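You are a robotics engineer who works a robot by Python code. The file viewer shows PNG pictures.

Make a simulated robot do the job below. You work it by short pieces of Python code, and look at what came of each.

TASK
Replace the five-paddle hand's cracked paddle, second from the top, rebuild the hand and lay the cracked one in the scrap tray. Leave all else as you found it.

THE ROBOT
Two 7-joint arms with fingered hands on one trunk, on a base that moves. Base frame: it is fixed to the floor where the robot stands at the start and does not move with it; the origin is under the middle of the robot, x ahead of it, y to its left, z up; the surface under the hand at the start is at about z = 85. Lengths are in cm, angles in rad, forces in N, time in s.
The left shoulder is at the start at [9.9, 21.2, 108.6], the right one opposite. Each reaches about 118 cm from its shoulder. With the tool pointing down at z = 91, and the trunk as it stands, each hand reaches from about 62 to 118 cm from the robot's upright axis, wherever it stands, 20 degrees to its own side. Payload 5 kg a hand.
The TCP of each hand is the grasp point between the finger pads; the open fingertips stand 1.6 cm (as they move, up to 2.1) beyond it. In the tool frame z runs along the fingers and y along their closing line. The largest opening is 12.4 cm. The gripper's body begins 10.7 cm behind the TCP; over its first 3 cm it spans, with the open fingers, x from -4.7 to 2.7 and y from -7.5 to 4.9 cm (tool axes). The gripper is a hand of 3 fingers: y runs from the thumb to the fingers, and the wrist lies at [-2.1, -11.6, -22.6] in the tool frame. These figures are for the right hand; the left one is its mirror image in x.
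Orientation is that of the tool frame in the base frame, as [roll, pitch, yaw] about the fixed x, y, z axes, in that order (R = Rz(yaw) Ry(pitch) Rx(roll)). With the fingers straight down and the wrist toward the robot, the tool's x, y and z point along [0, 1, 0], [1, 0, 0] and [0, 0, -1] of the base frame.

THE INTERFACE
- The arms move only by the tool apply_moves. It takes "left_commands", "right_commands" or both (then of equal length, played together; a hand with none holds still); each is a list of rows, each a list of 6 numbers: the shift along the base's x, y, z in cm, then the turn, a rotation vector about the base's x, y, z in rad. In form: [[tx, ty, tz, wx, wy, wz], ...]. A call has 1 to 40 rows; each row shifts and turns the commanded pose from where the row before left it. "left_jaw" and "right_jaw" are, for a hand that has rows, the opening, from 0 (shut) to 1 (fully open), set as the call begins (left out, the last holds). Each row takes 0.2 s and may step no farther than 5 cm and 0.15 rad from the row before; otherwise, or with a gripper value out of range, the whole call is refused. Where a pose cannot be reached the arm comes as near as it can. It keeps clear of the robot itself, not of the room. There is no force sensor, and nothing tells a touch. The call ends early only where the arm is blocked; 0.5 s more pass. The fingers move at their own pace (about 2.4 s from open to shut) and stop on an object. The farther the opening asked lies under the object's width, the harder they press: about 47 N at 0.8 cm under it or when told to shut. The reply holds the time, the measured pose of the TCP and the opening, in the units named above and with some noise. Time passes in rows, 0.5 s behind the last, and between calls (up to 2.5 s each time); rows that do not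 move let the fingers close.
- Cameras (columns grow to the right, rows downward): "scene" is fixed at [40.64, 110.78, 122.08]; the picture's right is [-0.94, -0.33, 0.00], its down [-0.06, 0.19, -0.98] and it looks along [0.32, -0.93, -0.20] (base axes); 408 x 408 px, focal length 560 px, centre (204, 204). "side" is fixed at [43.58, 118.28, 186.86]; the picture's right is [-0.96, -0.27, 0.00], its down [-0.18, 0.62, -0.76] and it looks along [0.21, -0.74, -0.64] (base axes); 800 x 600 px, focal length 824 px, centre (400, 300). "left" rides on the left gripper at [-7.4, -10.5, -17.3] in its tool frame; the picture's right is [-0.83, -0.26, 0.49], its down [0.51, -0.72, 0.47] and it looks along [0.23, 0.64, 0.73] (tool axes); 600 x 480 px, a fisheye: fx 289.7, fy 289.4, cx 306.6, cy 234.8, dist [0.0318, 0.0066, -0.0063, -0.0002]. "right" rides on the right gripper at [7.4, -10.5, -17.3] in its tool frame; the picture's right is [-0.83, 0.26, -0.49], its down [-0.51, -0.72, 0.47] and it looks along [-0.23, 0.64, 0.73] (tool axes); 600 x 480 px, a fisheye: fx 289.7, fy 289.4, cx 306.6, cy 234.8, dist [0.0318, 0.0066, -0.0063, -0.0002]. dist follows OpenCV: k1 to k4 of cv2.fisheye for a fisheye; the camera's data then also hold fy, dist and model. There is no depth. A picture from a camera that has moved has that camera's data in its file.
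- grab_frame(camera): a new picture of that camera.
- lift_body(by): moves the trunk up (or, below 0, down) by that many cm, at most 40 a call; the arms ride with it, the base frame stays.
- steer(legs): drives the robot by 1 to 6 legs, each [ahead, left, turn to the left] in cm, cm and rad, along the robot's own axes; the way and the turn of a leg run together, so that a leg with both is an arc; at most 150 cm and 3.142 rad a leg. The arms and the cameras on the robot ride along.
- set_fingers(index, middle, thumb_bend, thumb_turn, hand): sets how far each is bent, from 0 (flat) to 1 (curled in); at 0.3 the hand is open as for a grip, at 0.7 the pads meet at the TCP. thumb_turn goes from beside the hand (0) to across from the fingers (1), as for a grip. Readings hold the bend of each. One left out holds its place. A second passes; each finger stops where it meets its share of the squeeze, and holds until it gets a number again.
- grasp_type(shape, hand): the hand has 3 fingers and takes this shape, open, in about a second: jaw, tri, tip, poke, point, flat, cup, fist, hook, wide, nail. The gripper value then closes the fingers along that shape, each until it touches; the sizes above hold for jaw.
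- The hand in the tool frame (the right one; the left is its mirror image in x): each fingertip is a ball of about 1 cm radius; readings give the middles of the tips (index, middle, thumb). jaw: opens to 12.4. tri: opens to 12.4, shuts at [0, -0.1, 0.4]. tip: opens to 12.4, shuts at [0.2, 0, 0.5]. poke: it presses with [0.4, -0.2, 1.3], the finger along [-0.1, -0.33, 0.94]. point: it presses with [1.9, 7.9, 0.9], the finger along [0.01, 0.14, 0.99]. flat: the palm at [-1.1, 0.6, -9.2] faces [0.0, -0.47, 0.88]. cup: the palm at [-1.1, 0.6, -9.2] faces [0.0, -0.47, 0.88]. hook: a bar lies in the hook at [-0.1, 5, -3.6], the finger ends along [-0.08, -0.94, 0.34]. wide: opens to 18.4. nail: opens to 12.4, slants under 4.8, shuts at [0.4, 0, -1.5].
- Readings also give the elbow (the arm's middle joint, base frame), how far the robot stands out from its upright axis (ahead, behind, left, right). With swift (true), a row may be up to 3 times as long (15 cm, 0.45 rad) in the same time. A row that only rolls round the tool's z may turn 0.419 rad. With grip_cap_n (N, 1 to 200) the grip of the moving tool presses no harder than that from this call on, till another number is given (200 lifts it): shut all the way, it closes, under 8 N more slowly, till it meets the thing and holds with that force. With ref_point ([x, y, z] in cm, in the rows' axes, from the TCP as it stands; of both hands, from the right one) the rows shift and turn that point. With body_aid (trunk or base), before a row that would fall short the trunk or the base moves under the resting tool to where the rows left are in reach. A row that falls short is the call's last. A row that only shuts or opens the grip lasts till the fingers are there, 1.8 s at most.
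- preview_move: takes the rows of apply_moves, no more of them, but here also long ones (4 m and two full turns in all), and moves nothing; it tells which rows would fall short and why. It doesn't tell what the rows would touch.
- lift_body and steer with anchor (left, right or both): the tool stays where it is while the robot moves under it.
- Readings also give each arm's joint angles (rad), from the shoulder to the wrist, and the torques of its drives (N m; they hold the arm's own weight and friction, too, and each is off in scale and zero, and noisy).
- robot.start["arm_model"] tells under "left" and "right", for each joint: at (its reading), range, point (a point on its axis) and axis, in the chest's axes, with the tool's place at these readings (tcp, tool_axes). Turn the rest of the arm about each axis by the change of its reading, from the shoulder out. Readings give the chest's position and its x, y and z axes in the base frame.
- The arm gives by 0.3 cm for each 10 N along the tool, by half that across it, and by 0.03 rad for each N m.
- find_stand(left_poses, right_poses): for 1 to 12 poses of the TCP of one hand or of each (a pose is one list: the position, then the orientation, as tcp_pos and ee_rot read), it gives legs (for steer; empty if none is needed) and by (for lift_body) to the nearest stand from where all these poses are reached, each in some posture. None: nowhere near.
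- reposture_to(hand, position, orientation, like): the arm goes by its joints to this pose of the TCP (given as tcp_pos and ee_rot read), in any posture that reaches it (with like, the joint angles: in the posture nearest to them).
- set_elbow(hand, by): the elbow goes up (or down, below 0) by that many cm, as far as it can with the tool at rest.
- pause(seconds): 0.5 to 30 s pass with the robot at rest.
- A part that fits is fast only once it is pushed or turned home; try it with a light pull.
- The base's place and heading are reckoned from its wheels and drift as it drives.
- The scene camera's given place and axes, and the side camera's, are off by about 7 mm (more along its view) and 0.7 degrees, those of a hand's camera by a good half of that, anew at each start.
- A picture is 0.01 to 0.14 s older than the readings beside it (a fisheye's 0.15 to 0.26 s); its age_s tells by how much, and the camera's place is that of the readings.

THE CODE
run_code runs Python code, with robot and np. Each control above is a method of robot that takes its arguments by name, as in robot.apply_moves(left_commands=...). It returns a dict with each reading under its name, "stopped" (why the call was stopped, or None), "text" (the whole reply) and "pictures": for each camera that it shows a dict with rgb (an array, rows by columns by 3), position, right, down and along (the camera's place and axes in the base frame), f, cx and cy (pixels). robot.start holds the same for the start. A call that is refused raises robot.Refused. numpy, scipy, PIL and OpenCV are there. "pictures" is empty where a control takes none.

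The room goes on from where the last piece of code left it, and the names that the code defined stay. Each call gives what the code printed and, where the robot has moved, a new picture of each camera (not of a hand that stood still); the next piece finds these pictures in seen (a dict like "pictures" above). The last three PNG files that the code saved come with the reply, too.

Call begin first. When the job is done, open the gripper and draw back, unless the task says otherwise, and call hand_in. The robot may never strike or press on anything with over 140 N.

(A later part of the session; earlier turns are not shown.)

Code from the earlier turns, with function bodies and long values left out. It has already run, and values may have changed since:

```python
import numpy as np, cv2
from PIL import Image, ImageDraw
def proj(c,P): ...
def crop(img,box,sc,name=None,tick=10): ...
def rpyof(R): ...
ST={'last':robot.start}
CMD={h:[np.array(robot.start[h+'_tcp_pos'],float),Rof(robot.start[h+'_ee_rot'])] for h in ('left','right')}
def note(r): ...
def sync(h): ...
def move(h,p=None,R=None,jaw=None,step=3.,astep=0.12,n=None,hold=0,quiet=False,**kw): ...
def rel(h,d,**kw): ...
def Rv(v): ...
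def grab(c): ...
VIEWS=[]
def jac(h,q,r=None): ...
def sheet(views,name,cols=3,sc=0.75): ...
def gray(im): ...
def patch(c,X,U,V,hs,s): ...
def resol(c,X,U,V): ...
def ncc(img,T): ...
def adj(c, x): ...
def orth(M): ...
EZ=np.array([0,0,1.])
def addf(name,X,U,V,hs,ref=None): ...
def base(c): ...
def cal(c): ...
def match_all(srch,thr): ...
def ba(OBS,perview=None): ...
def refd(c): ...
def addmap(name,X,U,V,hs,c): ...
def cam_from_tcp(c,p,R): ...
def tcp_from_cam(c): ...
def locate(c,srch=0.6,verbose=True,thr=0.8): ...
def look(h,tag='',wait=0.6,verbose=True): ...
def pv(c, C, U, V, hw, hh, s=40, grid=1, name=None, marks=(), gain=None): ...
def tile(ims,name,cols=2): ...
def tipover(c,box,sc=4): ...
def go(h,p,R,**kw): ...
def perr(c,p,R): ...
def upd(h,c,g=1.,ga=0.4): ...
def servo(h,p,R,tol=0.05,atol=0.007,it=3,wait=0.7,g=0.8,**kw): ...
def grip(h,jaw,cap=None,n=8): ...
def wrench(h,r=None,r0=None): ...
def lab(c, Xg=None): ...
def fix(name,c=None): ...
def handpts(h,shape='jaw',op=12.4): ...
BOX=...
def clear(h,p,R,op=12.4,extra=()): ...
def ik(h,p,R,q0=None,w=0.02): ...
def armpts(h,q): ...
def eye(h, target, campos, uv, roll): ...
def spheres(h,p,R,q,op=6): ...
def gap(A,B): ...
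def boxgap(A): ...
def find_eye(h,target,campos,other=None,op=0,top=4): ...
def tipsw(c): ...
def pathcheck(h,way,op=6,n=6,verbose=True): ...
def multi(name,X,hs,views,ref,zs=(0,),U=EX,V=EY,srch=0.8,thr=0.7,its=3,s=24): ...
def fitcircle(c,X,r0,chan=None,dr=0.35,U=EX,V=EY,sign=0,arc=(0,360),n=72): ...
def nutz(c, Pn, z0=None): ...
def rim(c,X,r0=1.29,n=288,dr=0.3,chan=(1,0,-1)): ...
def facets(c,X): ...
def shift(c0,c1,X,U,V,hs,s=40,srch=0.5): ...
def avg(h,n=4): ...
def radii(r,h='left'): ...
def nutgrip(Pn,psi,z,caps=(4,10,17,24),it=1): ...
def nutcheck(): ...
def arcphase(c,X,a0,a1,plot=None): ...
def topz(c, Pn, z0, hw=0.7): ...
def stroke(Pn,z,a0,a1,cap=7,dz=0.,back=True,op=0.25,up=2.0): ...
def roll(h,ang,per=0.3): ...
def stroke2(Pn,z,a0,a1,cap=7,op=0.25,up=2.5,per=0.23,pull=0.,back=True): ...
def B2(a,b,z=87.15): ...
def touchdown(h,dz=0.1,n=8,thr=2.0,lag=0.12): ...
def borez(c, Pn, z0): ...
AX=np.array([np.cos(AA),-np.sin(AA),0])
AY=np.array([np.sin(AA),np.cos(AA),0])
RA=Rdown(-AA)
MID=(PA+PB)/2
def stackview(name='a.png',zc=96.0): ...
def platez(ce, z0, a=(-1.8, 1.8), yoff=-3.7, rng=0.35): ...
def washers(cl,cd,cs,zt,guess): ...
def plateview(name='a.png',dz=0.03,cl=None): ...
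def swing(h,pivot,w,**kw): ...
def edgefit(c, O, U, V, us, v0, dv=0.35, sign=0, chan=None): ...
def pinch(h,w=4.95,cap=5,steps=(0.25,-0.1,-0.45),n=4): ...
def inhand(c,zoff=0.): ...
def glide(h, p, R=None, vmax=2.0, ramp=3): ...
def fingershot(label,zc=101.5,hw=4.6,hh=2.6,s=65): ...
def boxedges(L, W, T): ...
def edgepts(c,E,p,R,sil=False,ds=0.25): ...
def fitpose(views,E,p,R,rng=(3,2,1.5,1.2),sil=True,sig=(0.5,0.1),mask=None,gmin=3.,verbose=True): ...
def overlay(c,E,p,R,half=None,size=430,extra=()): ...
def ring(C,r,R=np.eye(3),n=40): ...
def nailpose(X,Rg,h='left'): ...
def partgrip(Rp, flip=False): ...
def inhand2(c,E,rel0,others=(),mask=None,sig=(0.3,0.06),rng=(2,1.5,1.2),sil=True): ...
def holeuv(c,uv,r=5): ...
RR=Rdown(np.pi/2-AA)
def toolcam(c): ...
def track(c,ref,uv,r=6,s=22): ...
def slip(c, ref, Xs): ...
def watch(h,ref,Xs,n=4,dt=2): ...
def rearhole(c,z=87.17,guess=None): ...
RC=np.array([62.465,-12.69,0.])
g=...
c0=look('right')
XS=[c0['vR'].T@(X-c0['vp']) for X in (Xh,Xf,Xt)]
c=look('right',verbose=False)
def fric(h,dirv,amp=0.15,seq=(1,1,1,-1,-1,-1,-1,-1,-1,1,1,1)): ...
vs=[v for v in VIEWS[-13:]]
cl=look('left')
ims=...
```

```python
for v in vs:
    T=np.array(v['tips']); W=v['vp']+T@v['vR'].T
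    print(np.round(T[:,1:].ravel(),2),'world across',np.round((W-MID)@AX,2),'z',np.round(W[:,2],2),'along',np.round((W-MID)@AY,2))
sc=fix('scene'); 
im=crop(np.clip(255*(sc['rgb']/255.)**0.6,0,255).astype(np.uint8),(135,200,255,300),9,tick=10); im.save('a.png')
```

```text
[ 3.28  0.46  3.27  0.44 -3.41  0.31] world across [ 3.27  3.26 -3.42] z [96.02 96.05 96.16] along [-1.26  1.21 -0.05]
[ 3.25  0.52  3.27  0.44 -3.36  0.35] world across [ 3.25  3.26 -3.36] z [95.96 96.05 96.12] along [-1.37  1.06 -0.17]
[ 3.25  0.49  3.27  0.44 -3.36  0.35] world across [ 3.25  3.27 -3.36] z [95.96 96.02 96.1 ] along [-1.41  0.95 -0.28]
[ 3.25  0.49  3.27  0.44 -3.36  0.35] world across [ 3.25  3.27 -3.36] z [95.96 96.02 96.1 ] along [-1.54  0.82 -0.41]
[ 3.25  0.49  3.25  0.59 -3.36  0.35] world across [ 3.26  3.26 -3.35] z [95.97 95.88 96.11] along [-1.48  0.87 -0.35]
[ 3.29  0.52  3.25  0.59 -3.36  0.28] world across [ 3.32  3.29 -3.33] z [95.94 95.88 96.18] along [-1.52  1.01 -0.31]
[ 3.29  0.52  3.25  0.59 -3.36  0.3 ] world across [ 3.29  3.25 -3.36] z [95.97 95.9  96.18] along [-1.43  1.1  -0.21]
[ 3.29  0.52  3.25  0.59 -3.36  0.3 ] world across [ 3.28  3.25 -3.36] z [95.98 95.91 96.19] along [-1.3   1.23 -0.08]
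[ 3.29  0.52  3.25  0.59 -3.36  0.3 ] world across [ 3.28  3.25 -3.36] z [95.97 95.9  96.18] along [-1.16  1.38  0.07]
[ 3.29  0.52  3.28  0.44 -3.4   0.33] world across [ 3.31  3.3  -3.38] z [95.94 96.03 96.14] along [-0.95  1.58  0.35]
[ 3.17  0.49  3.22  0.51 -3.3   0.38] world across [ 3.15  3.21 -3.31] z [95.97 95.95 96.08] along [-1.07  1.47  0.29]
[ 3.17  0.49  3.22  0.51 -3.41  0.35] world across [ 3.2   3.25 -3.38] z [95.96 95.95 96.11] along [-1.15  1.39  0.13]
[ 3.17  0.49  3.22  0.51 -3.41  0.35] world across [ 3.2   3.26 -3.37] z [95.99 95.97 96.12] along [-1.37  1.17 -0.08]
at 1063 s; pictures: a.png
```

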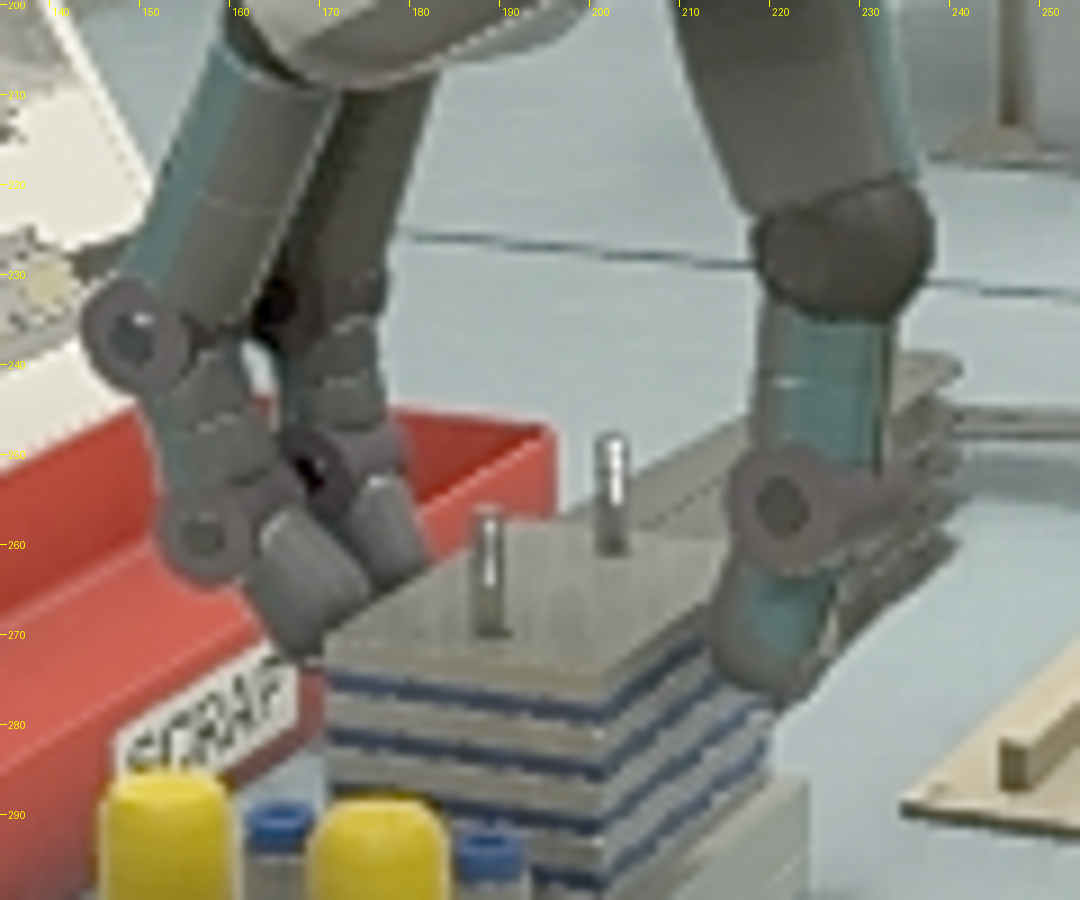

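```python
go('left',MID+[0,0,104],RA,quiet=True,step=1.5)
c=look('right',verbose=False); g=rearhole(c,87.2,g); ro=(g-RC)@AX+2.54; print('root centre',ro,(g-RC)@AY)
e=ro+2.35-(c['vp']-RC)@AX
rel('right',e*AX+[0,0,87.3-c['vp'][2]],quiet=True,n=3)
pinch('right',steps=(0.25,-0.15,-0.45),cap=5); grip('right',4.35/12.4,10,n=5); c0=look('right')
Xh=rearhole(c0,87.2,g); Xf=rearhole(c0,87.07,g+5.08*AX); Xt=Xh+18.4*AX+0.45*AY; Xt[2]=86.45; print(Xh,Xf,Xt,proj(c0,Xt))
XS=[c0['vR'].T@(X-c0['vp']) for X in (Xh,Xf,Xt)]; print(XS)
rel('right',[0,0,0.6],n=3,quiet=True)
c=watch('right',c0,XS,n=5,dt=0.7)
sd=fix('side'); sc=fix('scene')
tile([crop(c0,(220,200,500,420),2.2,tick=0),crop(c,(220,200,500,420),2.2,tick=0),crop(sd,(390,200,530,310),4.4,tick=0),crop(sc,(220,200,340,294),5.1,tick=0)],'a.png')
```

```text
root centre -2.277114780627203 0.024745783281956563
pinch 4.71 [[1.13, 3.3, 0.44], [-1.17, 3.33, 0.52], [-0.05, -3.38, 0.31]] [62.38, -12.56, 87.25]
grip right open 4.67 tips [[1.3, 3.22, 0.45], [-1.17, 3.33, 0.52], [-0.05, -3.38, 0.31]] bend [0.56, 0.55, 0.54, 1.0] pos [62.41, -12.56, 87.23]
loc right 4 res 0.06 tcp [ 62.513 -12.647  87.304] vis-read [ 0.1  -0.09  0.07] [-0.001  0.001  0.001]
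[ 57.659 -12.307  87.2  ] [ 62.875 -12.61   87.07 ] [ 76.046 -13.127  86.45 ] [431.402 358.596]
[array([4.865, 0.019, 0.116]), array([-0.36 ,  0.061,  0.234]), array([-13.538,   0.415,   0.822])]
1074.2 [ 62.53 -12.67  87.91] 4.64 [[1.3, 3.22, 0.45], [-1.17, 3.33, 0.52], [-0.05, -3.38, 0.31]] [(0.96, 0.075, 0.19), (0.93, 0.012, 0.17), (0.93, -0.107, 0.15)]
1074.9 [ 62.53 -12.67  87.91] 4.48 [[1.18, 3.22, 0.47], [-1.33, 3.19, 0.53], [0.15, -3.41, 0.41]] [(0.97, 0.058, 0.38), (0.92, 0.041, 0.1), (0.94, -0.028, -0.28)]
1075.6 [ 62.53 -12.67  87.91] 4.61 [[1.18, 3.22, 0.47], [-1.33, 3.19, 0.53], [0.21, -3.36, 0.28]] [(0.96, -0.18, 0.59), (0.9, 0.086, 0.06), (0.92, 0.52, -2.27)]
1076.3 [ 62.53 -12.67  87.9 ] 4.52 [[1.26, 3.28, 0.47], [-1.23, 3.19, 0.48], [0.21, -3.36, 0.28]] [(0.98, -0.261, 0.27), (0.85, 0.054, -0.17), (0.92, 0.697, -2.33)]
1077.0 [ 62.53 -12.67  87.9 ] 4.52 [[1.26, 3.28, 0.47], [-1.23, 3.19, 0.48], [0.21, -3.36, 0.28]] [(0.98, -0.261, 0.26), (0.85, 0.055, -0.17), (0.92, 0.698, -2.33)]
at 1077 s; pictures: scene, right, left, side, a.png
```

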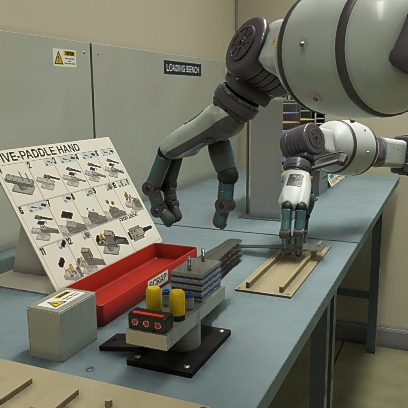

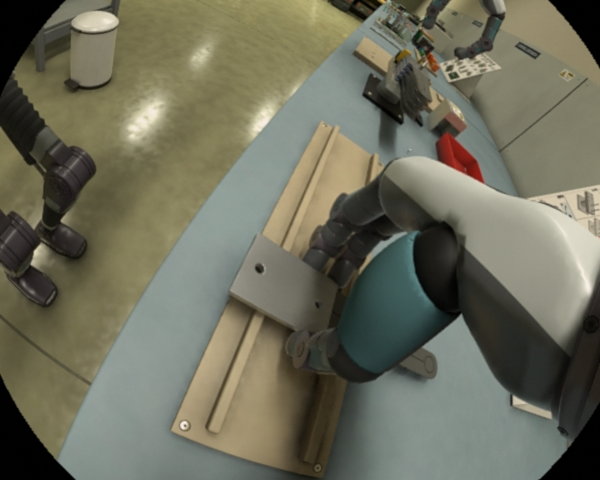

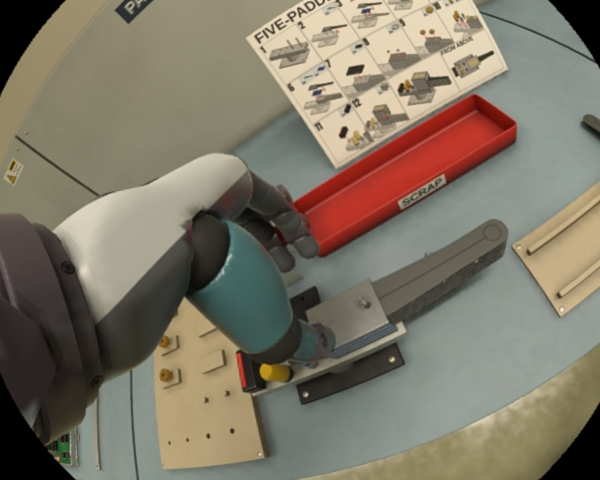

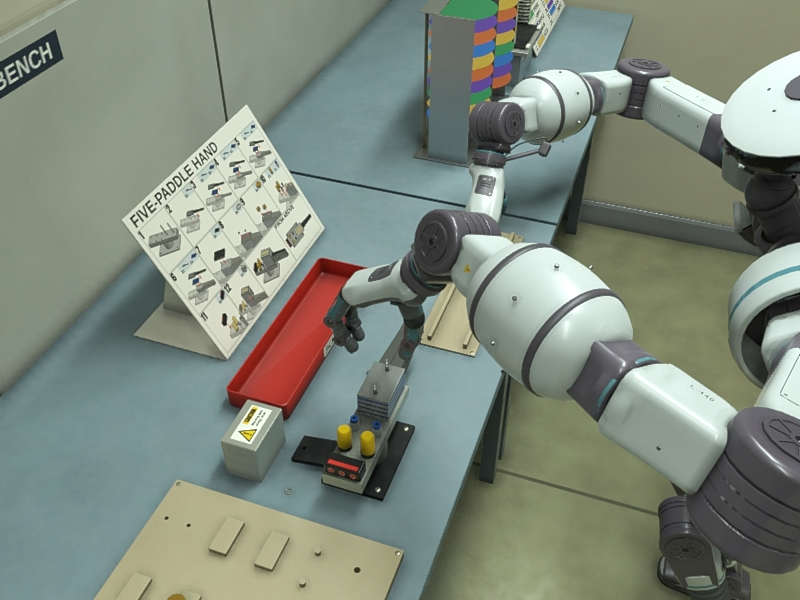

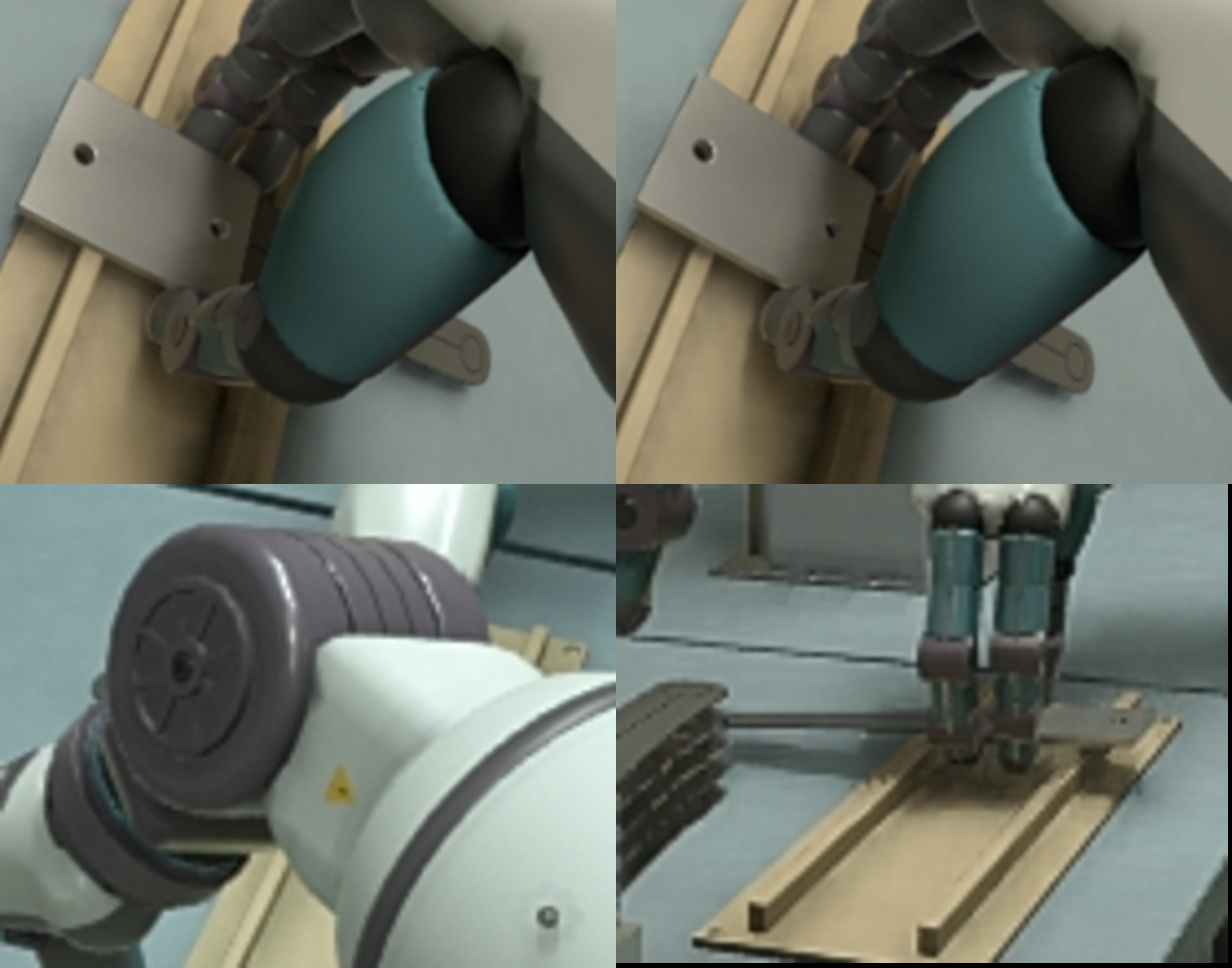

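```python
def w1(h,ref,Xs,tag=''):
    c=dict(grab(h),h=h); r=ST['last']
    print(tag,r['time'],r[h+'_opening'],r[h+'_fingertips'],r[h+'_bend'],[(s[1],s[2]) for s in slip(c,ref,Xs)]); return c
for i in range(6):
    note(robot.pause(seconds=2)); w1('right',c0,XS,'rest')
for s in (1,-1,1,-1):
    rel('right',s*1.5*AY,n=3,quiet=True); w1('right',c0,XS,'move')
    note(robot.pause(seconds=1)); c=w1('right',c0,XS,'rest')
```

```text
rest 1079.0 4.53 [[1.26, 3.28, 0.47], [-1.08, 3.26, 0.6], [0.02, -3.33, 0.23]] [0.56, 0.55, 0.55, 1.0] [(-0.127, -0.93), (0.018, -0.53), (0.676, 0.62)]
rest 1081.0 4.46 [[1.31, 3.13, 0.51], [-1.17, 3.15, 0.48], [-0.01, -3.39, 0.43]] [0.56, 0.55, 0.56, 1.0] [(-0.105, 0.08), (0.072, -0.31), (0.437, -1.6)]
rest 1083.0 4.52 [[1.31, 3.13, 0.51], [-1.3, 3.19, 0.53], [-0.01, -3.39, 0.43]] [0.56, 0.56, 0.56, 1.0] [(0.017, -0.11), (0.104, -0.55), (0.275, -1.57)]
rest 1085.0 4.52 [[1.31, 3.13, 0.51], [-1.3, 3.19, 0.53], [-0.01, -3.39, 0.43]] [0.56, 0.56, 0.56, 1.0] [(0.017, -0.1), (0.106, -0.57), (0.271, -1.57)]
rest 1087.0 4.52 [[1.31, 3.13, 0.51], [-1.3, 3.19, 0.53], [-0.01, -3.39, 0.43]] [0.56, 0.56, 0.56, 1.0] [(0.018, -0.12), (0.107, -0.54), (0.27, -1.61)]
rest 1089.0 4.52 [[1.31, 3.13, 0.51], [-1.3, 3.19, 0.53], [-0.01, -3.39, 0.43]] [0.56, 0.56, 0.56, 1.0] [(0.018, -0.11), (0.104, -0.44), (0.274, -1.56)]
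move 1090.1 4.48 [[1.19, 3.23, 0.5], [-1.21, 3.31, 0.44], [-0.01, -3.39, 0.43]] [0.56, 0.55, 0.56, 1.0] [(0.232, -0.64), (0.074, -0.55), (-0.12, 0.39)]
rest 1091.1 4.4 [[1.19, 3.23, 0.5], [-1.21, 3.31, 0.44], [-0.01, -3.39, 0.43]] [0.55, 0.55, 0.56, 1.0] [(-0.073, -0.47), (0.119, -0.69), (0.647, -1.54)]
move 1092.2 4.46 [[1.19, 3.23, 0.5], [-1.13, 3.25, 0.53], [-0.01, -3.39, 0.43]] [0.56, 0.55, 0.55, 1.0] [(0.017, -0.08), (0.13, -0.41), (0.341, -1.46)]
rest 1093.2 4.38 [[1.19, 3.23, 0.5], [-1.25, 3.39, 0.65], [-0.01, -3.39, 0.43]] [0.55, 0.55, 0.56, 1.0] [(-0.101, -0.25), (0.163, -0.34), (0.909, -0.81)]
move 1094.3 4.5 [[1.19, 3.23, 0.5], [-1.36, 3.21, 0.42], [0.09, -3.37, 0.39]] [0.56, 0.55, 0.56, 1.0] [(-0.171, -0.02), (0.113, -0.29), (0.798, -2.23)]
rest 1095.3 4.52 [[1.19, 3.23, 0.5], [-1.36, 3.21, 0.42], [0.02, -3.4, 0.36]] [0.56, 0.55, 0.56, 1.0] [(-0.133, -0.33), (0.116, -0.49), (0.749, -1.69)]
move 1096.2 4.52 [[1.19, 3.23, 0.5], [-1.36, 3.21, 0.42], [0.02, -3.4, 0.36]] [0.56, 0.55, 0.56, 1.0] [(-0.13, -0.36), (0.124, -0.67), (0.757, -1.68)]
rest 1097.2 4.52 [[1.19, 3.23, 0.5], [-1.36, 3.21, 0.42], [0.02, -3.4, 0.36]] [0.56, 0.55, 0.56, 1.0] [(-0.13, -0.37), (0.131, -0.61), (0.756, -1.63)]
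at 1097 s; pictures: scene, side
```

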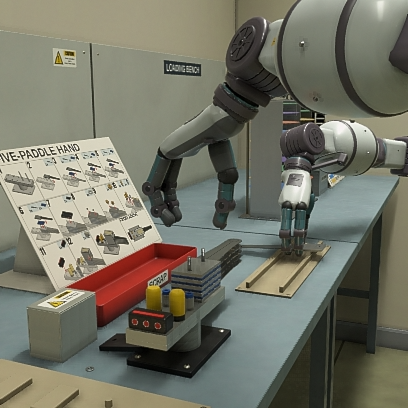

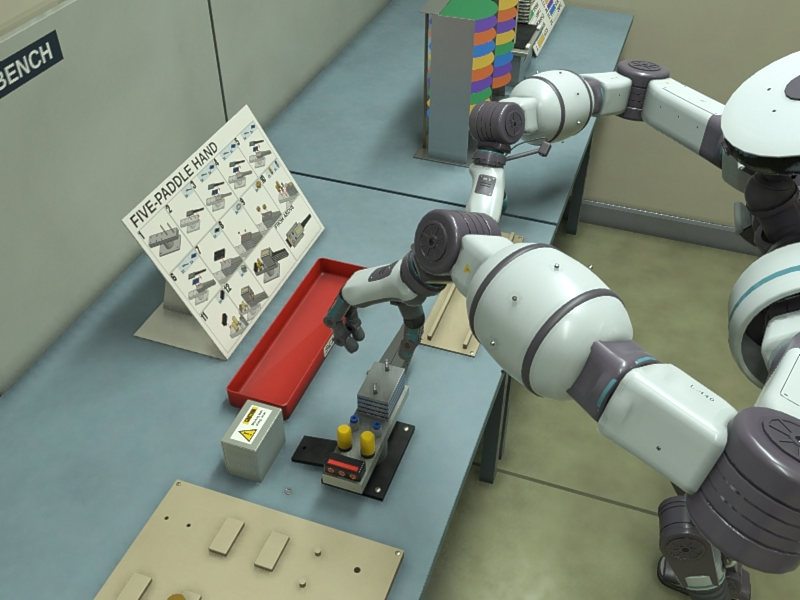

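```python
def trial(h,ref,Xs,n=2,v=None):
    v=1.5*AY if v is None else v
    for k in range(n):
        for s in (1,-1):
            rel(h,s*v,n=3,quiet=True); w1(h,ref,Xs,'move')
            note(robot.pause(seconds=0.8)); c=w1(h,ref,Xs,'rest')
    return c
grip('right',4.35/12.4,6,n=2); c=trial('right',c0,XS)
grip('right',4.68/12.4,200,n=2); c=trial('right',c0,XS)
```

```text
grip right open 4.44 tips [[1.31, 3.18, 0.5], [-1.17, 3.25, 0.54], [0.02, -3.4, 0.36]] bend [0.55, 0.55, 0.56, 1.0] pos [62.46, -12.55, 87.92]
move 1098.7 4.4 [[1.24, 3.21, 0.5], [-1.17, 3.25, 0.54], [0.02, -3.4, 0.36]] [0.55, 0.55, 0.56, 1.0] [(-0.09, -0.34), (0.166, -0.61), (0.797, -1.71)]
rest 1099.5 4.53 [[1.37, 3.12, 0.56], [-1.24, 3.36, 0.54], [0.02, -3.4, 0.36]] [0.55, 0.55, 0.56, 1.0] [(0.03, -0.23), (0.186, -0.5), (0.689, -1.2)]
move 1100.6 4.47 [[1.37, 3.12, 0.56], [-1.24, 3.36, 0.54], [0.02, -3.4, 0.36]] [0.55, 0.55, 0.55, 1.0] [(0.062, -0.15), (0.197, -0.44), (0.511, -1.7)]
rest 1101.4 4.5 [[1.23, 3.27, 0.49], [-1.24, 3.36, 0.54], [0.02, -3.4, 0.36]] [0.55, 0.55, 0.56, 1.0] [(-0.055, -0.43), (0.184, -0.55), (0.738, -1.73)]
move 1102.3 4.5 [[1.23, 3.27, 0.49], [-1.24, 3.36, 0.54], [0.02, -3.4, 0.36]] [0.55, 0.55, 0.56, 1.0] [(-0.059, -0.44), (0.163, -0.67), (0.736, -1.72)]
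rest 1103.1 4.5 [[1.23, 3.27, 0.49], [-1.24, 3.36, 0.54], [0.02, -3.4, 0.36]] [0.55, 0.55, 0.56, 1.0] [(-0.061, -0.44), (0.158, -0.68), (0.742, -1.71)]
move 1104.0 4.5 [[1.23, 3.27, 0.49], [-1.24, 3.36, 0.54], [0.02, -3.4, 0.36]] [0.55, 0.55, 0.56, 1.0] [(-0.055, -0.47), (0.172, -0.71), (0.744, -1.66)]
rest 1104.8 4.5 [[1.23, 3.27, 0.49], [-1.24, 3.36, 0.54], [0.02, -3.4, 0.36]] [0.55, 0.55, 0.56, 1.0] [(-0.055, -0.46), (0.181, -0.64), (0.748, -1.68)]
grip right open 4.68 tips [[1.15, 3.34, 0.52], [-1.17, 3.42, 0.46], [0.0, -3.63, 0.39]] bend [0.55, 0.54, 0.55, 1.0] pos [62.34, -12.6, 87.97]
move 1106.6 4.83 [[1.15, 3.34, 0.52], [-1.17, 3.42, 0.46], [0.03, -3.54, 0.32]] [0.55, 0.54, 0.53, 1.0] [(0.548, -0.19), (0.607, -0.69), (0.727, -2.39)]
rest 1107.4 4.6 [[1.15, 3.34, 0.52], [-1.17, 3.42, 0.46], [0.05, -3.48, 0.42]] [0.55, 0.54, 0.56, 1.0] [(0.538, -0.36), (0.578, -1.03), (0.693, -2.48)]
move 1108.4 4.79 [[1.15, 3.34, 0.52], [-1.17, 3.42, 0.46], [0.0, -3.48, 0.35]] [0.55, 0.54, 0.53, 1.0] [(0.529, -0.4), (0.544, -0.48), (0.622, -0.78)]
rest 1109.2 4.42 [[1.14, 3.27, 0.43], [-1.24, 3.26, 0.48], [-0.03, -3.52, 0.36]] [0.55, 0.54, 0.56, 1.0] [(0.684, -1.38), (0.6, -1.19), (0.577, -0.58)]
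move 1110.1 4.76 [[1.19, 3.22, 0.41], [-1.24, 3.26, 0.48], [0.02, -3.46, 0.29]] [0.55, 0.54, 0.54, 1.0] [(0.702, -1.06), (0.581, -1.18), (0.539, -0.47)]
rest 1110.9 4.68 [[1.23, 3.26, 0.51], [-1.24, 3.26, 0.48], [0.02, -3.46, 0.29]] [0.55, 0.55, 0.54, 1.0] [(0.713, -0.69), (0.588, -1.15), (0.614, -0.41)]
move 1112.0 4.75 [[1.32, 3.31, 0.4], [-1.18, 3.33, 0.62], [0.01, -3.4, 0.26]] [0.55, 0.54, 0.55, 1.0] [(0.687, -0.09), (0.614, 0.51), (0.602, 1.53)]
rest 1112.8 4.56 [[1.2, 3.32, 0.57], [-1.2, 3.37, 0.5], [0.1, -3.52, 0.36]] [0.54, 0.54, 0.55, 1.0] [(0.739, -0.05), (0.665, 0.13), (0.625, 1.37)]
at 1113 s; pictures: scene, side
```

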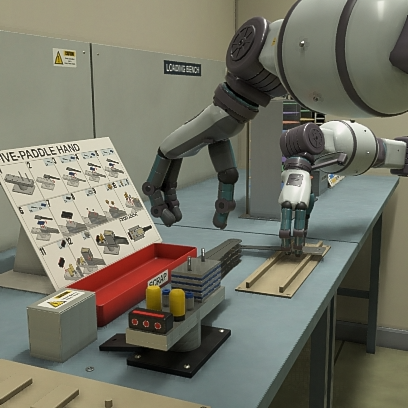

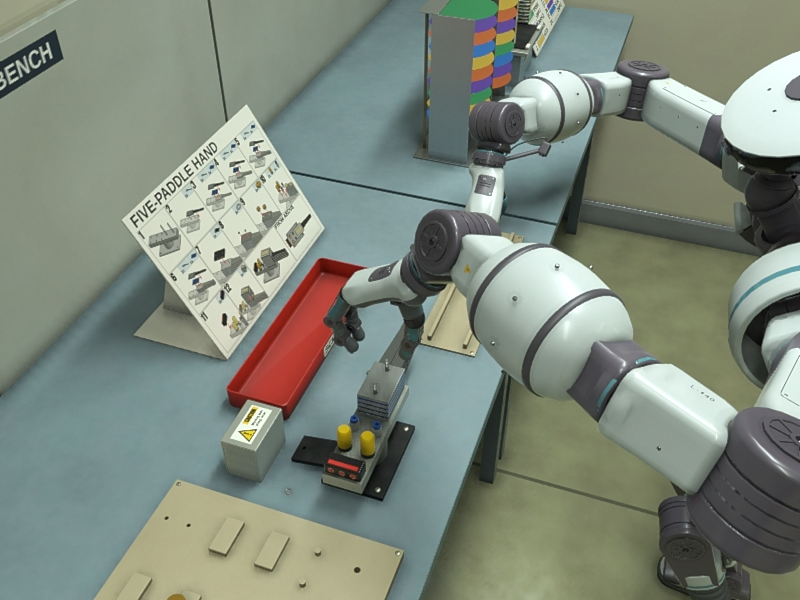

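```python
grip('right',5.8/12.4,200,n=3)
c=look('right',verbose=False); g=rearhole(c,87.2,g); ro=(g-RC)@AX+2.54; print('root centre',ro,(g-RC)@AY)
RR2=RR@Rv([-0.025,0,0]); print('thumb dz',(RR2@[0,-3.4,0])[2])
c=servo('right',RC+(ro+2.3)*AX+((g-RC)@AY)*AY+[0,0,87.27],RR2,it=2,step=0.5)
pinch('right',steps=(0.25,-0.15,-0.5),cap=4); grip('right',3.5/12.4,6,n=6); c0=look('right')
Xh=rearhole(c0,87.2,g); Xf=rearhole(c0,87.07,g+5.08*AX); Xt=Xh+18.4*AX+0.45*AY; Xt[2]=86.45
XS=[c0['vR'].T@(X-c0['vp']) for X in (Xh,Xf,Xt)]; print(XS)
rel('right',[0,0,0.6],n=3,quiet=True)
c=trial('right',c0,XS,n=4)
```

```text
grip right open 5.85 tips [[1.3, 3.9, 0.54], [-1.15, 3.89, 0.45], [0.02, -4.01, 0.35]] bend [0.51, 0.51, 0.51, 1.0] pos [62.49, -12.58, 87.92]
root centre -2.257738534664502 0.03534999169580022
thumb dz -0.08499114611002193
 servo right n 5 err [0.019 0.083 0.061] [ 0.002 -0.005  0.004] read-vis [-0.01  0.15 -0.  ]
 servo right n 4 err [-0.061 -0.059 -0.029] [-0.001  0.004  0.004] read-vis [-0.12  0.05 -0.01]
 servo right n 4 err [ 0.003  0.076 -0.02 ] [-0.     0.003  0.003] read-vis [-0.01 -0.08 -0.02]
pinch 4.53 [[1.22, 3.31, 0.64], [-1.19, 3.34, 0.49], [0.0, -3.37, 0.38]] [62.5, -12.66, 87.25]
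grip right open 4.7 tips [[1.18, 3.29, 0.47], [-1.12, 3.27, 0.52], [0.12, -3.35, 0.24]] bend [0.55, 0.55, 0.55, 1.0] pos [62.51, -12.67, 87.24]
loc right 4 res 0.06 tcp [ 62.522 -12.587  87.276] vis-read [0.01 0.07 0.04] [-0.     0.     0.001]
[array([4.851, 0.108, 0.094]), array([-0.397,  0.074,  0.207]), array([-13.553,   0.479,   0.794])]
move 1126.7 4.6 [[1.2, 3.21, 0.39], [-1.31, 3.31, 0.53], [0.0, -3.32, 0.32]] [0.55, 0.55, 0.55, 1.0] [(0.179, -0.87), (-0.004, -0.33), (-0.202, 1.38)]
rest 1127.5 4.6 [[1.2, 3.21, 0.39], [-1.31, 3.31, 0.53], [0.0, -3.32, 0.32]] [0.55, 0.55, 0.55, 1.0] [(0.176, -0.86), (-0.006, -0.3), (-0.177, 1.35)]
move 1128.6 4.6 [[1.2, 3.21, 0.39], [-1.31, 3.31, 0.53], [0.0, -3.32, 0.32]] [0.55, 0.55, 0.55, 1.0] [(0.18, -0.92), (0.028, -0.51), (-0.168, 1.25)]
rest 1129.4 4.6 [[1.2, 3.21, 0.39], [-1.31, 3.31, 0.53], [0.0, -3.32, 0.32]] [0.55, 0.55, 0.55, 1.0] [(0.18, -0.93), (0.032, -0.45), (-0.171, 1.28)]
move 1130.5 4.6 [[1.2, 3.21, 0.39], [-1.31, 3.31, 0.53], [0.0, -3.32, 0.32]] [0.55, 0.55, 0.55, 1.0] [(0.173, -0.85), (-0.005, -0.31), (-0.17, 1.3)]
rest 1131.3 4.6 [[1.2, 3.21, 0.39], [-1.31, 3.31, 0.53], [0.0, -3.32, 0.32]] [0.55, 0.55, 0.55, 1.0] [(0.177, -0.85), (0.003, -0.32), (-0.165, 1.27)]
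move 1132.2 4.6 [[1.2, 3.21, 0.39], [-1.31, 3.31, 0.53], [0.0, -3.32, 0.32]] [0.55, 0.55, 0.55, 1.0] [(0.181, -0.88), (0.03, -0.65), (-0.167, 1.29)]
rest 1133.0 4.6 [[1.2, 3.21, 0.39], [-1.31, 3.31, 0.53], [0.0, -3.32, 0.32]] [0.55, 0.55, 0.55, 1.0] [(0.181, -0.91), (0.034, -0.62), (-0.165, 1.23)]
move 1134.1 4.52 [[1.2, 3.21, 0.39], [-1.31, 3.31, 0.53], [0.0, -3.32, 0.32]] [0.55, 0.54, 0.55, 1.0] [(0.032, -1.04), (-0.026, -0.08), (0.307, 1.83)]
rest 1134.9 4.52 [[1.2, 3.21, 0.39], [-1.31, 3.31, 0.53], [0.0, -3.32, 0.32]] [0.55, 0.54, 0.55, 1.0] [(0.037, -1.05), (-0.023, -0.06), (0.302, 1.79)]
move 1135.8 4.52 [[1.2, 3.21, 0.39], [-1.31, 3.31, 0.53], [0.0, -3.32, 0.32]] [0.55, 0.54, 0.55, 1.0] [(0.037, -1.09), (-0.009, -0.29), (0.298, 1.84)]
rest 1136.6 4.52 [[1.2, 3.21, 0.39], [-1.31, 3.31, 0.53], [0.0, -3.32, 0.32]] [0.55, 0.54, 0.55, 1.0] [(0.035, -1.09), (0.0, -0.25), (0.306, 1.83)]
move 1137.7 4.52 [[1.2, 3.21, 0.39], [-1.31, 3.31, 0.53], [0.0, -3.32, 0.32]] [0.55, 0.54, 0.55, 1.0] [(0.035, -1.03), (-0.021, -0.06), (0.305, 1.79)]
rest 1138.5 4.52 [[1.2, 3.21, 0.39], [-1.31, 3.31, 0.53], [0.0, -3.32, 0.32]] [0.55, 0.54, 0.55, 1.0] [(0.034, -1.05), (-0.018, -0.02), (0.305, 1.82)]
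move 1139.6 4.52 [[1.2, 3.21, 0.39], [-1.31, 3.31, 0.53], [0.0, -3.32, 0.32]] [0.55, 0.54, 0.55, 1.0] [(0.042, -1.12), (0.002, -0.31), (0.304, 1.81)]
rest 1140.4 4.58 [[1.2, 3.21, 0.39], [-1.2, 3.28, 0.46], [0.0, -3.32, 0.32]] [0.55, 0.55, 0.55, 1.0] [(0.246, -0.72), (0.004, -0.45), (-0.33, 1.51)]
at 1140 s; pictures: scene, side
```

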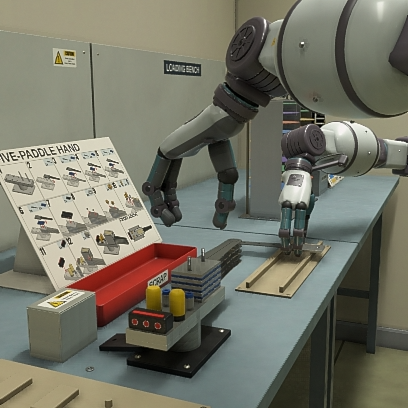

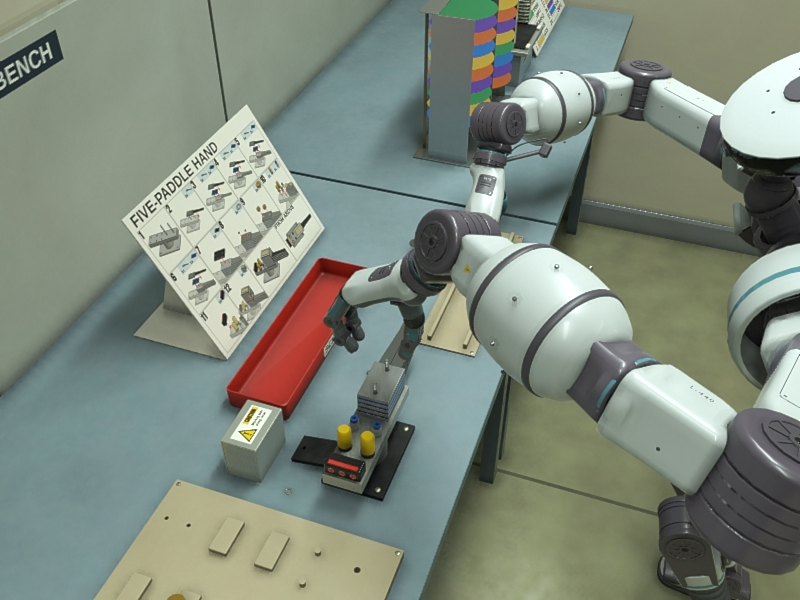

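```python
rel('right',[0,0,0.9],n=3,quiet=True); w1('right',c0,XS,'up')
pS,RS_=CMD['right'][0].copy(),CMD['right'][1].copy()
for k in range(3):
    move('right',pS+10*AY,Rv([0,0,-0.4])@RS_,n=6,quiet=True); note(robot.pause(seconds=0.5)); w1('right',c0,XS,'out')
    move('right',pS,RS_,n=6,quiet=True); note(robot.pause(seconds=0.5)); w1('right',c0,XS,'back')
for k in range(5):
    note(robot.pause(seconds=3)); w1('right',c0,XS,'rest')
rel('right',[0,0,-1.48],n=6,quiet=True); note(robot.pause(seconds=0.5)); w1('right',c0,XS,'down')
grip('right',5.8/12.4,200,n=3); c=look('right'); g=rearhole(c,87.2,g); print(g,(g-RC)@AX+2.54,(g-RC)@AY)
```

```text
up 1141.4 4.58 [[1.2, 3.21, 0.39], [-1.2, 3.28, 0.46], [0.0, -3.32, 0.32]] [0.55, 0.55, 0.55, 1.0] [(0.239, -0.72), (-0.005, -0.35), (-0.314, 1.59)]
out 1143.7 4.58 [[1.2, 3.21, 0.39], [-1.2, 3.28, 0.46], [0.0, -3.32, 0.32]] [0.55, 0.55, 0.55, 1.0] [(0.28, -0.68), (-0.02, -0.17), (-0.322, 1.52)]
back 1145.9 4.58 [[1.2, 3.21, 0.39], [-1.2, 3.28, 0.46], [0.0, -3.32, 0.32]] [0.55, 0.55, 0.55, 1.0] [(0.26, -0.73), (0.004, -0.49), (-0.333, 1.45)]
out 1148.1 4.58 [[1.2, 3.21, 0.39], [-1.2, 3.28, 0.46], [0.0, -3.32, 0.32]] [0.55, 0.55, 0.55, 1.0] [(0.295, -0.75), (-0.001, -0.15), (-0.326, 1.35)]
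back 1151.1 4.53 [[1.2, 3.21, 0.39], [-1.2, 3.28, 0.46], [0.0, -3.32, 0.32]] [0.55, 0.55, 0.55, 1.0] [(0.122, -0.75), (0.052, -0.32), (0.2, 1.23)]
out 1153.5 4.53 [[1.2, 3.21, 0.39], [-1.2, 3.28, 0.46], [0.0, -3.32, 0.32]] [0.55, 0.55, 0.55, 1.0] [(0.154, -0.73), (0.018, 0.13), (0.229, 1.19)]
back 1156.2 4.53 [[1.2, 3.21, 0.39], [-1.2, 3.28, 0.46], [0.0, -3.32, 0.32]] [0.55, 0.55, 0.55, 1.0] [(0.14, -0.75), (0.097, -0.24), (0.236, 0.86)]
rest 1159.2 4.53 [[1.2, 3.21, 0.39], [-1.2, 3.28, 0.46], [0.0, -3.32, 0.32]] [0.55, 0.55, 0.55, 1.0] [(0.14, -0.74), (0.094, -0.37), (0.239, 0.88)]
rest 1162.2 4.53 [[1.2, 3.21, 0.39], [-1.2, 3.28, 0.46], [0.0, -3.32, 0.32]] [0.55, 0.55, 0.55, 1.0] [(0.139, -0.75), (0.096, -0.17), (0.237, 0.87)]
rest 1165.2 4.53 [[1.2, 3.21, 0.39], [-1.2, 3.28, 0.46], [0.0, -3.32, 0.32]] [0.55, 0.55, 0.55, 1.0] [(0.14, -0.74), (0.098, -0.21), (0.234, 0.94)]
rest 1168.2 4.53 [[1.2, 3.21, 0.39], [-1.2, 3.28, 0.46], [0.0, -3.32, 0.32]] [0.55, 0.55, 0.55, 1.0] [(0.14, -0.75), (0.096, -0.18), (0.234, 0.86)]
rest 1171.2 4.5 [[1.2, 3.21, 0.39], [-1.2, 3.28, 0.46], [-0.15, -3.33, 0.32]] [0.55, 0.55, 0.55, 1.0] [(0.21, -1.37), (0.066, -0.52), (0.18, 2.14)]
down 1173.3 4.49 [[1.2, 3.21, 0.39], [-1.2, 3.28, 0.46], [0.02, -3.35, 0.26]] [0.55, 0.55, 0.55, 1.0] [(0.071, -0.81), (0.048, -0.44), (0.125, 0.18)]
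grip right open 5.96 tips [[1.21, 3.94, 0.5], [-1.21, 3.91, 0.51], [0.01, -4.23, 0.38]] bend [0.51, 0.51, 0.5, 1.0] pos [62.52, -12.6, 87.12]
loc right 5 res 0.13 tcp [ 62.5   -12.732  87.223] vis-read [-0.01 -0.12  0.1 ] [ 0.001  0.002 -0.001]
[ 57.712 -12.319  87.2  ] -2.227286250282676 0.04201660592642535
at 1176 s; pictures: scene, right, side
```

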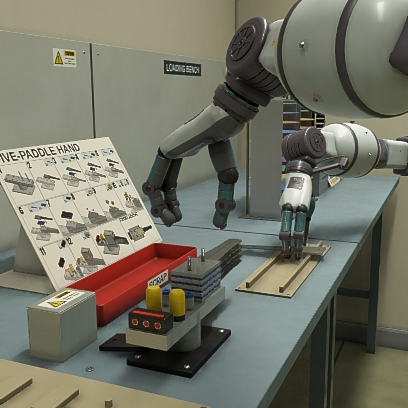

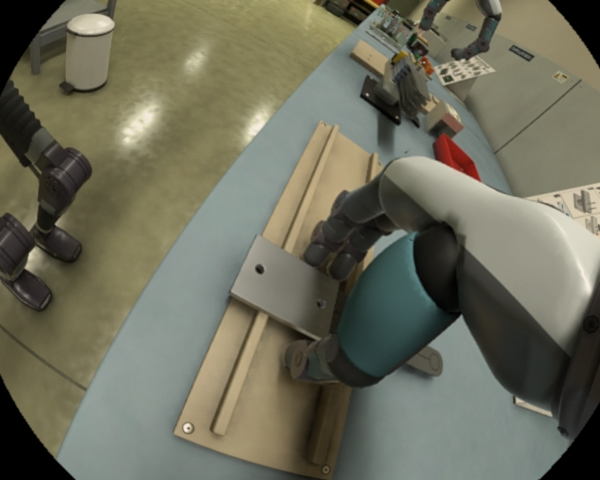

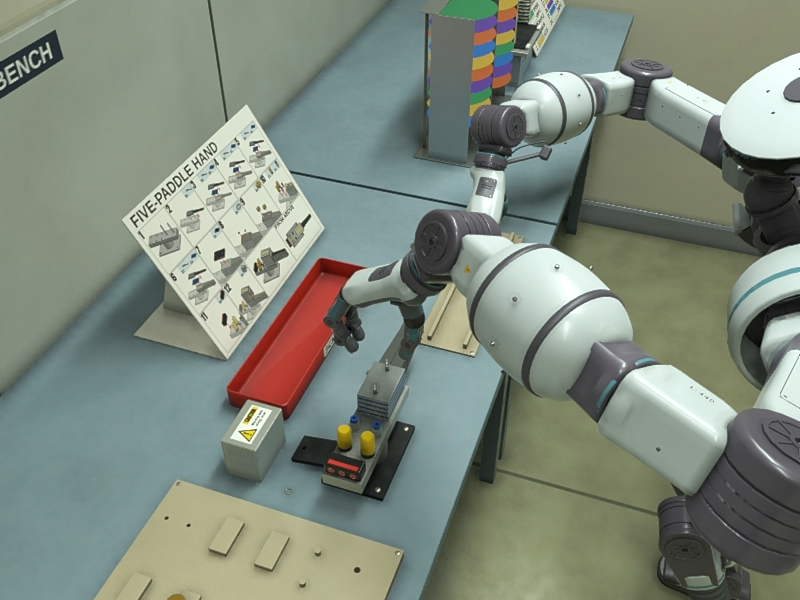

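```python
rel('right',[0,0,6],quiet=True,step=1.5)
RG=RA@Rv([-0.025,0,0])
GP=MID-2.3*AY
oth=[]
for p,R in ((GP+[0,0,96.5],RG),(GP+[0,0,103],RG),(np.array([90,26,88.]),RG),(np.array([85,28,102.]),RG)):
    q,e=ik('right',p,R); print(np.round(q,2),round(e,3)); oth.append(spheres('right',p,R,q,6))
for cp in ((78,48,101),(74,50,102),(82,44,100),(66,50,102)):
    print(cp); res=find_eye('left',MID+[0,0,97.5],cp,other=oth,op=0,top=3)
```

```text
[ 2.35 -0.08 -1.5   1.54  1.05 -1.7   1.64] 0.0
[ 2.51 -0.08 -1.54  1.5   1.21 -1.65  1.63] 0.001
[ 2.23 -0.06 -1.58  1.11  0.96 -1.37  1.31] 0.0
[ 2.42 -0.07 -1.53  1.18  1.11 -1.51  1.32] 0.0
(78, 48, 101)
(74, 50, 102)
(82, 44, 100)
(66, 50, 102)
at 1177 s; pictures: scene, right, side
```

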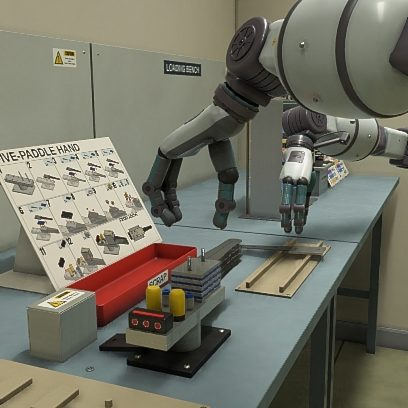

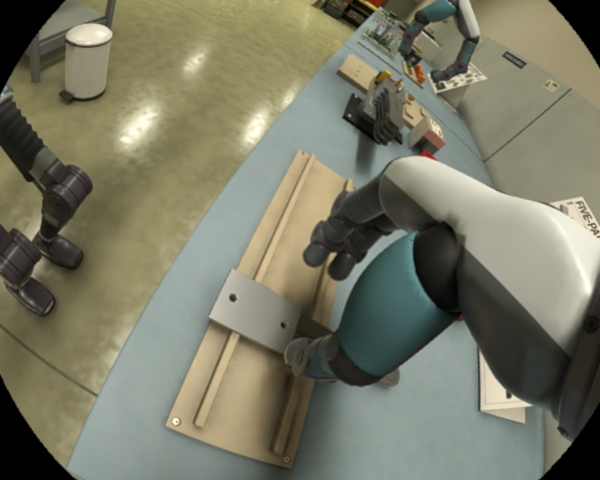

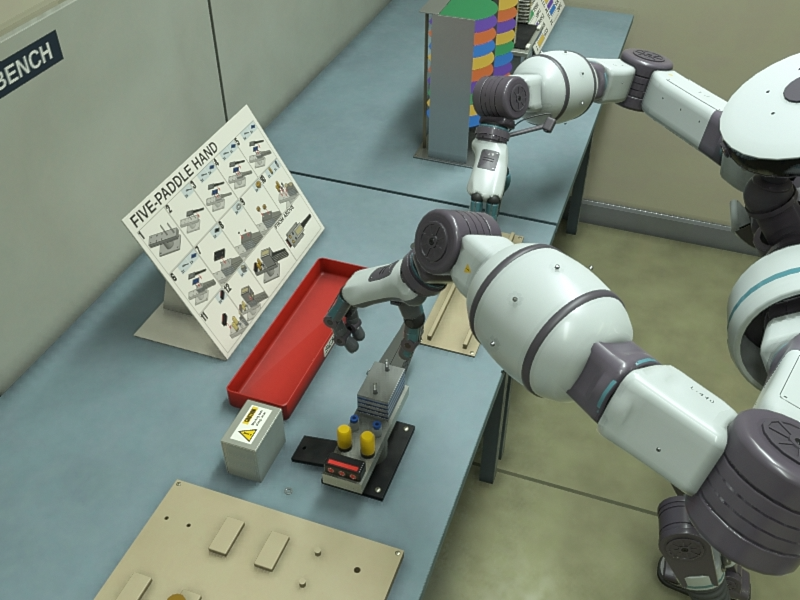

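```python
COVBOX=((83.8,40,85),(90.2,49.2,92.8)); BOX.append(COVBOX)
import time; t0=time.time()
rng=np.random.default_rng(1); out=[]; tg=MID+[0,0,97.5]
for it in range(2500):
    cp=tg+rng.uniform([-12,8,1],[25,30,14]); uv=(613-rng.uniform(90,270),rng.uniform(70,380)); ro=rng.uniform(-3.1,3.1)
    p,R=eye('left',tg,cp,uv,ro)
    if clear('left',p,R,0)<2.5: continue
    H=handpts('left',op=0); A=np.c_[p+H[:,:3]@R.T,H[:,3]]
    if min(gap(A,B) for B in oth[:2])<4: continue
    q,e=ik('left',p,R)
    if e>0.1: continue
    A=spheres('left',p,R,q,0); g_=min(gap(A,B) for B in oth[:2]); g2=min(gap(A,B) for B in oth[2:]); b=boxgap(A)
    # does it hide the pins from the scene camera?
    s0=np.array(sc['position']); d=(tg-s0)/np.linalg.norm(tg-s0); v=A[:,:3]-s0; tt=np.clip(v@d,0,np.linalg.norm(tg-s0)); hid=(np.linalg.norm(v-tt[:,None]*d,axis=1)-A[:,3]).min()
    if g_>3 and b>2.5: out.append((np.linalg.norm(cp-tg),cp,uv,p,R,q,g_,g2,b,hid))
    if time.time()-t0>50: break
out.sort(key=lambda x:x[0]); print(it,len(out))
for o in out[:14]: print(round(o[0],1),np.round(o[1],1),np.round(o[2]),np.round(o[3],1),np.round(rpyof(o[4]),2),np.round(o[5],1),np.round(o[6:],1))
```

```text
2499 153
15.8 [ 58.9  45.4 100.5] [462. 154.] [ 60.9  23.4 101.2] [-1.04 -0.14 -2.71] [ 0.2  1.4  0.3  2.3  2.7 -0.5  1.9] [4.7 7.3 4.4 3.8]
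16.3 [ 60.6  44.9 105.8] [423. 142.] [60.4 24.5 97.3] [-1.39  0.13 -2.83] [-0.1  1.5  0.7  2.2  2.4 -0.7  2. ] [ 4.  10.2  3.8  3.9]
18.0 [ 67.7  49.4 107. ] [449.  96.] [ 53.6  33.3 101.3] [-1.3  -0.02  2.79] [-0.3  1.7  0.8  1.8  2.8 -1.6  1.5] [ 5.8 14.1  2.8 -6.1]
18.3 [ 75.5  49.3 106.2] [460. 171.] [82.9 32.6 93.9] [2.74 0.03 0.02] [-0.8  2.2  1.4  1.1  2.7 -1.4 -1.5] [ 4.3 -1.4  2.9 -0.9]
18.7 [ 63.6  51.  103.2] [503. 151.] [ 83.1  40.8 104.9] [ 2.26 -0.58  0.73] [-0.1  1.9  0.5  1.7  0.5  0.6  0.7] [ 4.7  2.1  2.7 -1.8]
18.9 [ 71.4  49.8 108.2] [516. 311.] [84.3 34.2 99.4] [2.46 0.29 0.43] [-1.   2.   1.7  1.3  2.8 -1.  -1.1] [ 6.8  1.5  4.1 -5.1]
19.1 [ 61.2  50.3 103.4] [422.  85.] [ 82.2  43.5 103.1] [ 2.59 -0.87  0.69] [0.3 2.  0.1 1.8 0.6 0.3 0.3] [ 4.3  2.3  4.1 -0.3]
19.3 [ 69.1  51.1 106.8] [518. 187.] [53.7 37.1 99.5] [-1.52 -0.29  2.81] [-0.2  1.7  0.8  1.8  2.6 -1.7  1.7] [ 6.4 14.8  4.3 -3.5]
19.3 [ 69.9  47.9 111.2] [430.  73.] [ 53.3  35.9 103. ] [-1.44 -0.04  2.58] [-0.3  1.8  0.9  1.7  2.7 -1.8  1.4] [ 4.5  9.9  4.6 -1.7]
19.8 [ 60.5  51.  102.8] [471.  76.] [ 81.4  45.3 107.3] [ 2.24 -0.92  1.  ] [0.2 1.7 0.4 1.9 0.4 0.2 0.4] [ 4.9  4.7  4.2 -0.7]
20.4 [ 73.   50.5 109.4] [516. 342.] [55.9 40.6 99.5] [-2.17 -0.69 -3.06] [ 0.1  2.1  0.4  1.7  2.5 -1.8  2.1] [3.1 8.4 6.4 1.6]
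21.0 [ 72.6  50.  111.2] [492. 260.] [ 57.  39. 100.] [-1.91 -0.46  3.  ] [-0.1  1.9  0.7  1.7  2.5 -1.8  2. ] [ 3.6 10.7  4.8  1.1]
21.2 [ 59.3  50.6 106.1] [509. 319.] [ 79.9  43.2 103.5] [2.18 0.19 0.9 ] [0.1 1.8 0.4 1.7 0.7 0.5 1.2] [ 7.6  4.4  3.6 -5.8]
22.0 [ 63.6  54.4 104.1] [519. 145.] [51.5 38.1 95.3] [-1.41  0.13  2.82] [ 0.2  1.5  0.4  1.8  2.6 -1.5  1.4] [12.1 20.6  3.3 -3.3]
at 1177 s; pictures: none, as the robot has not moved
```

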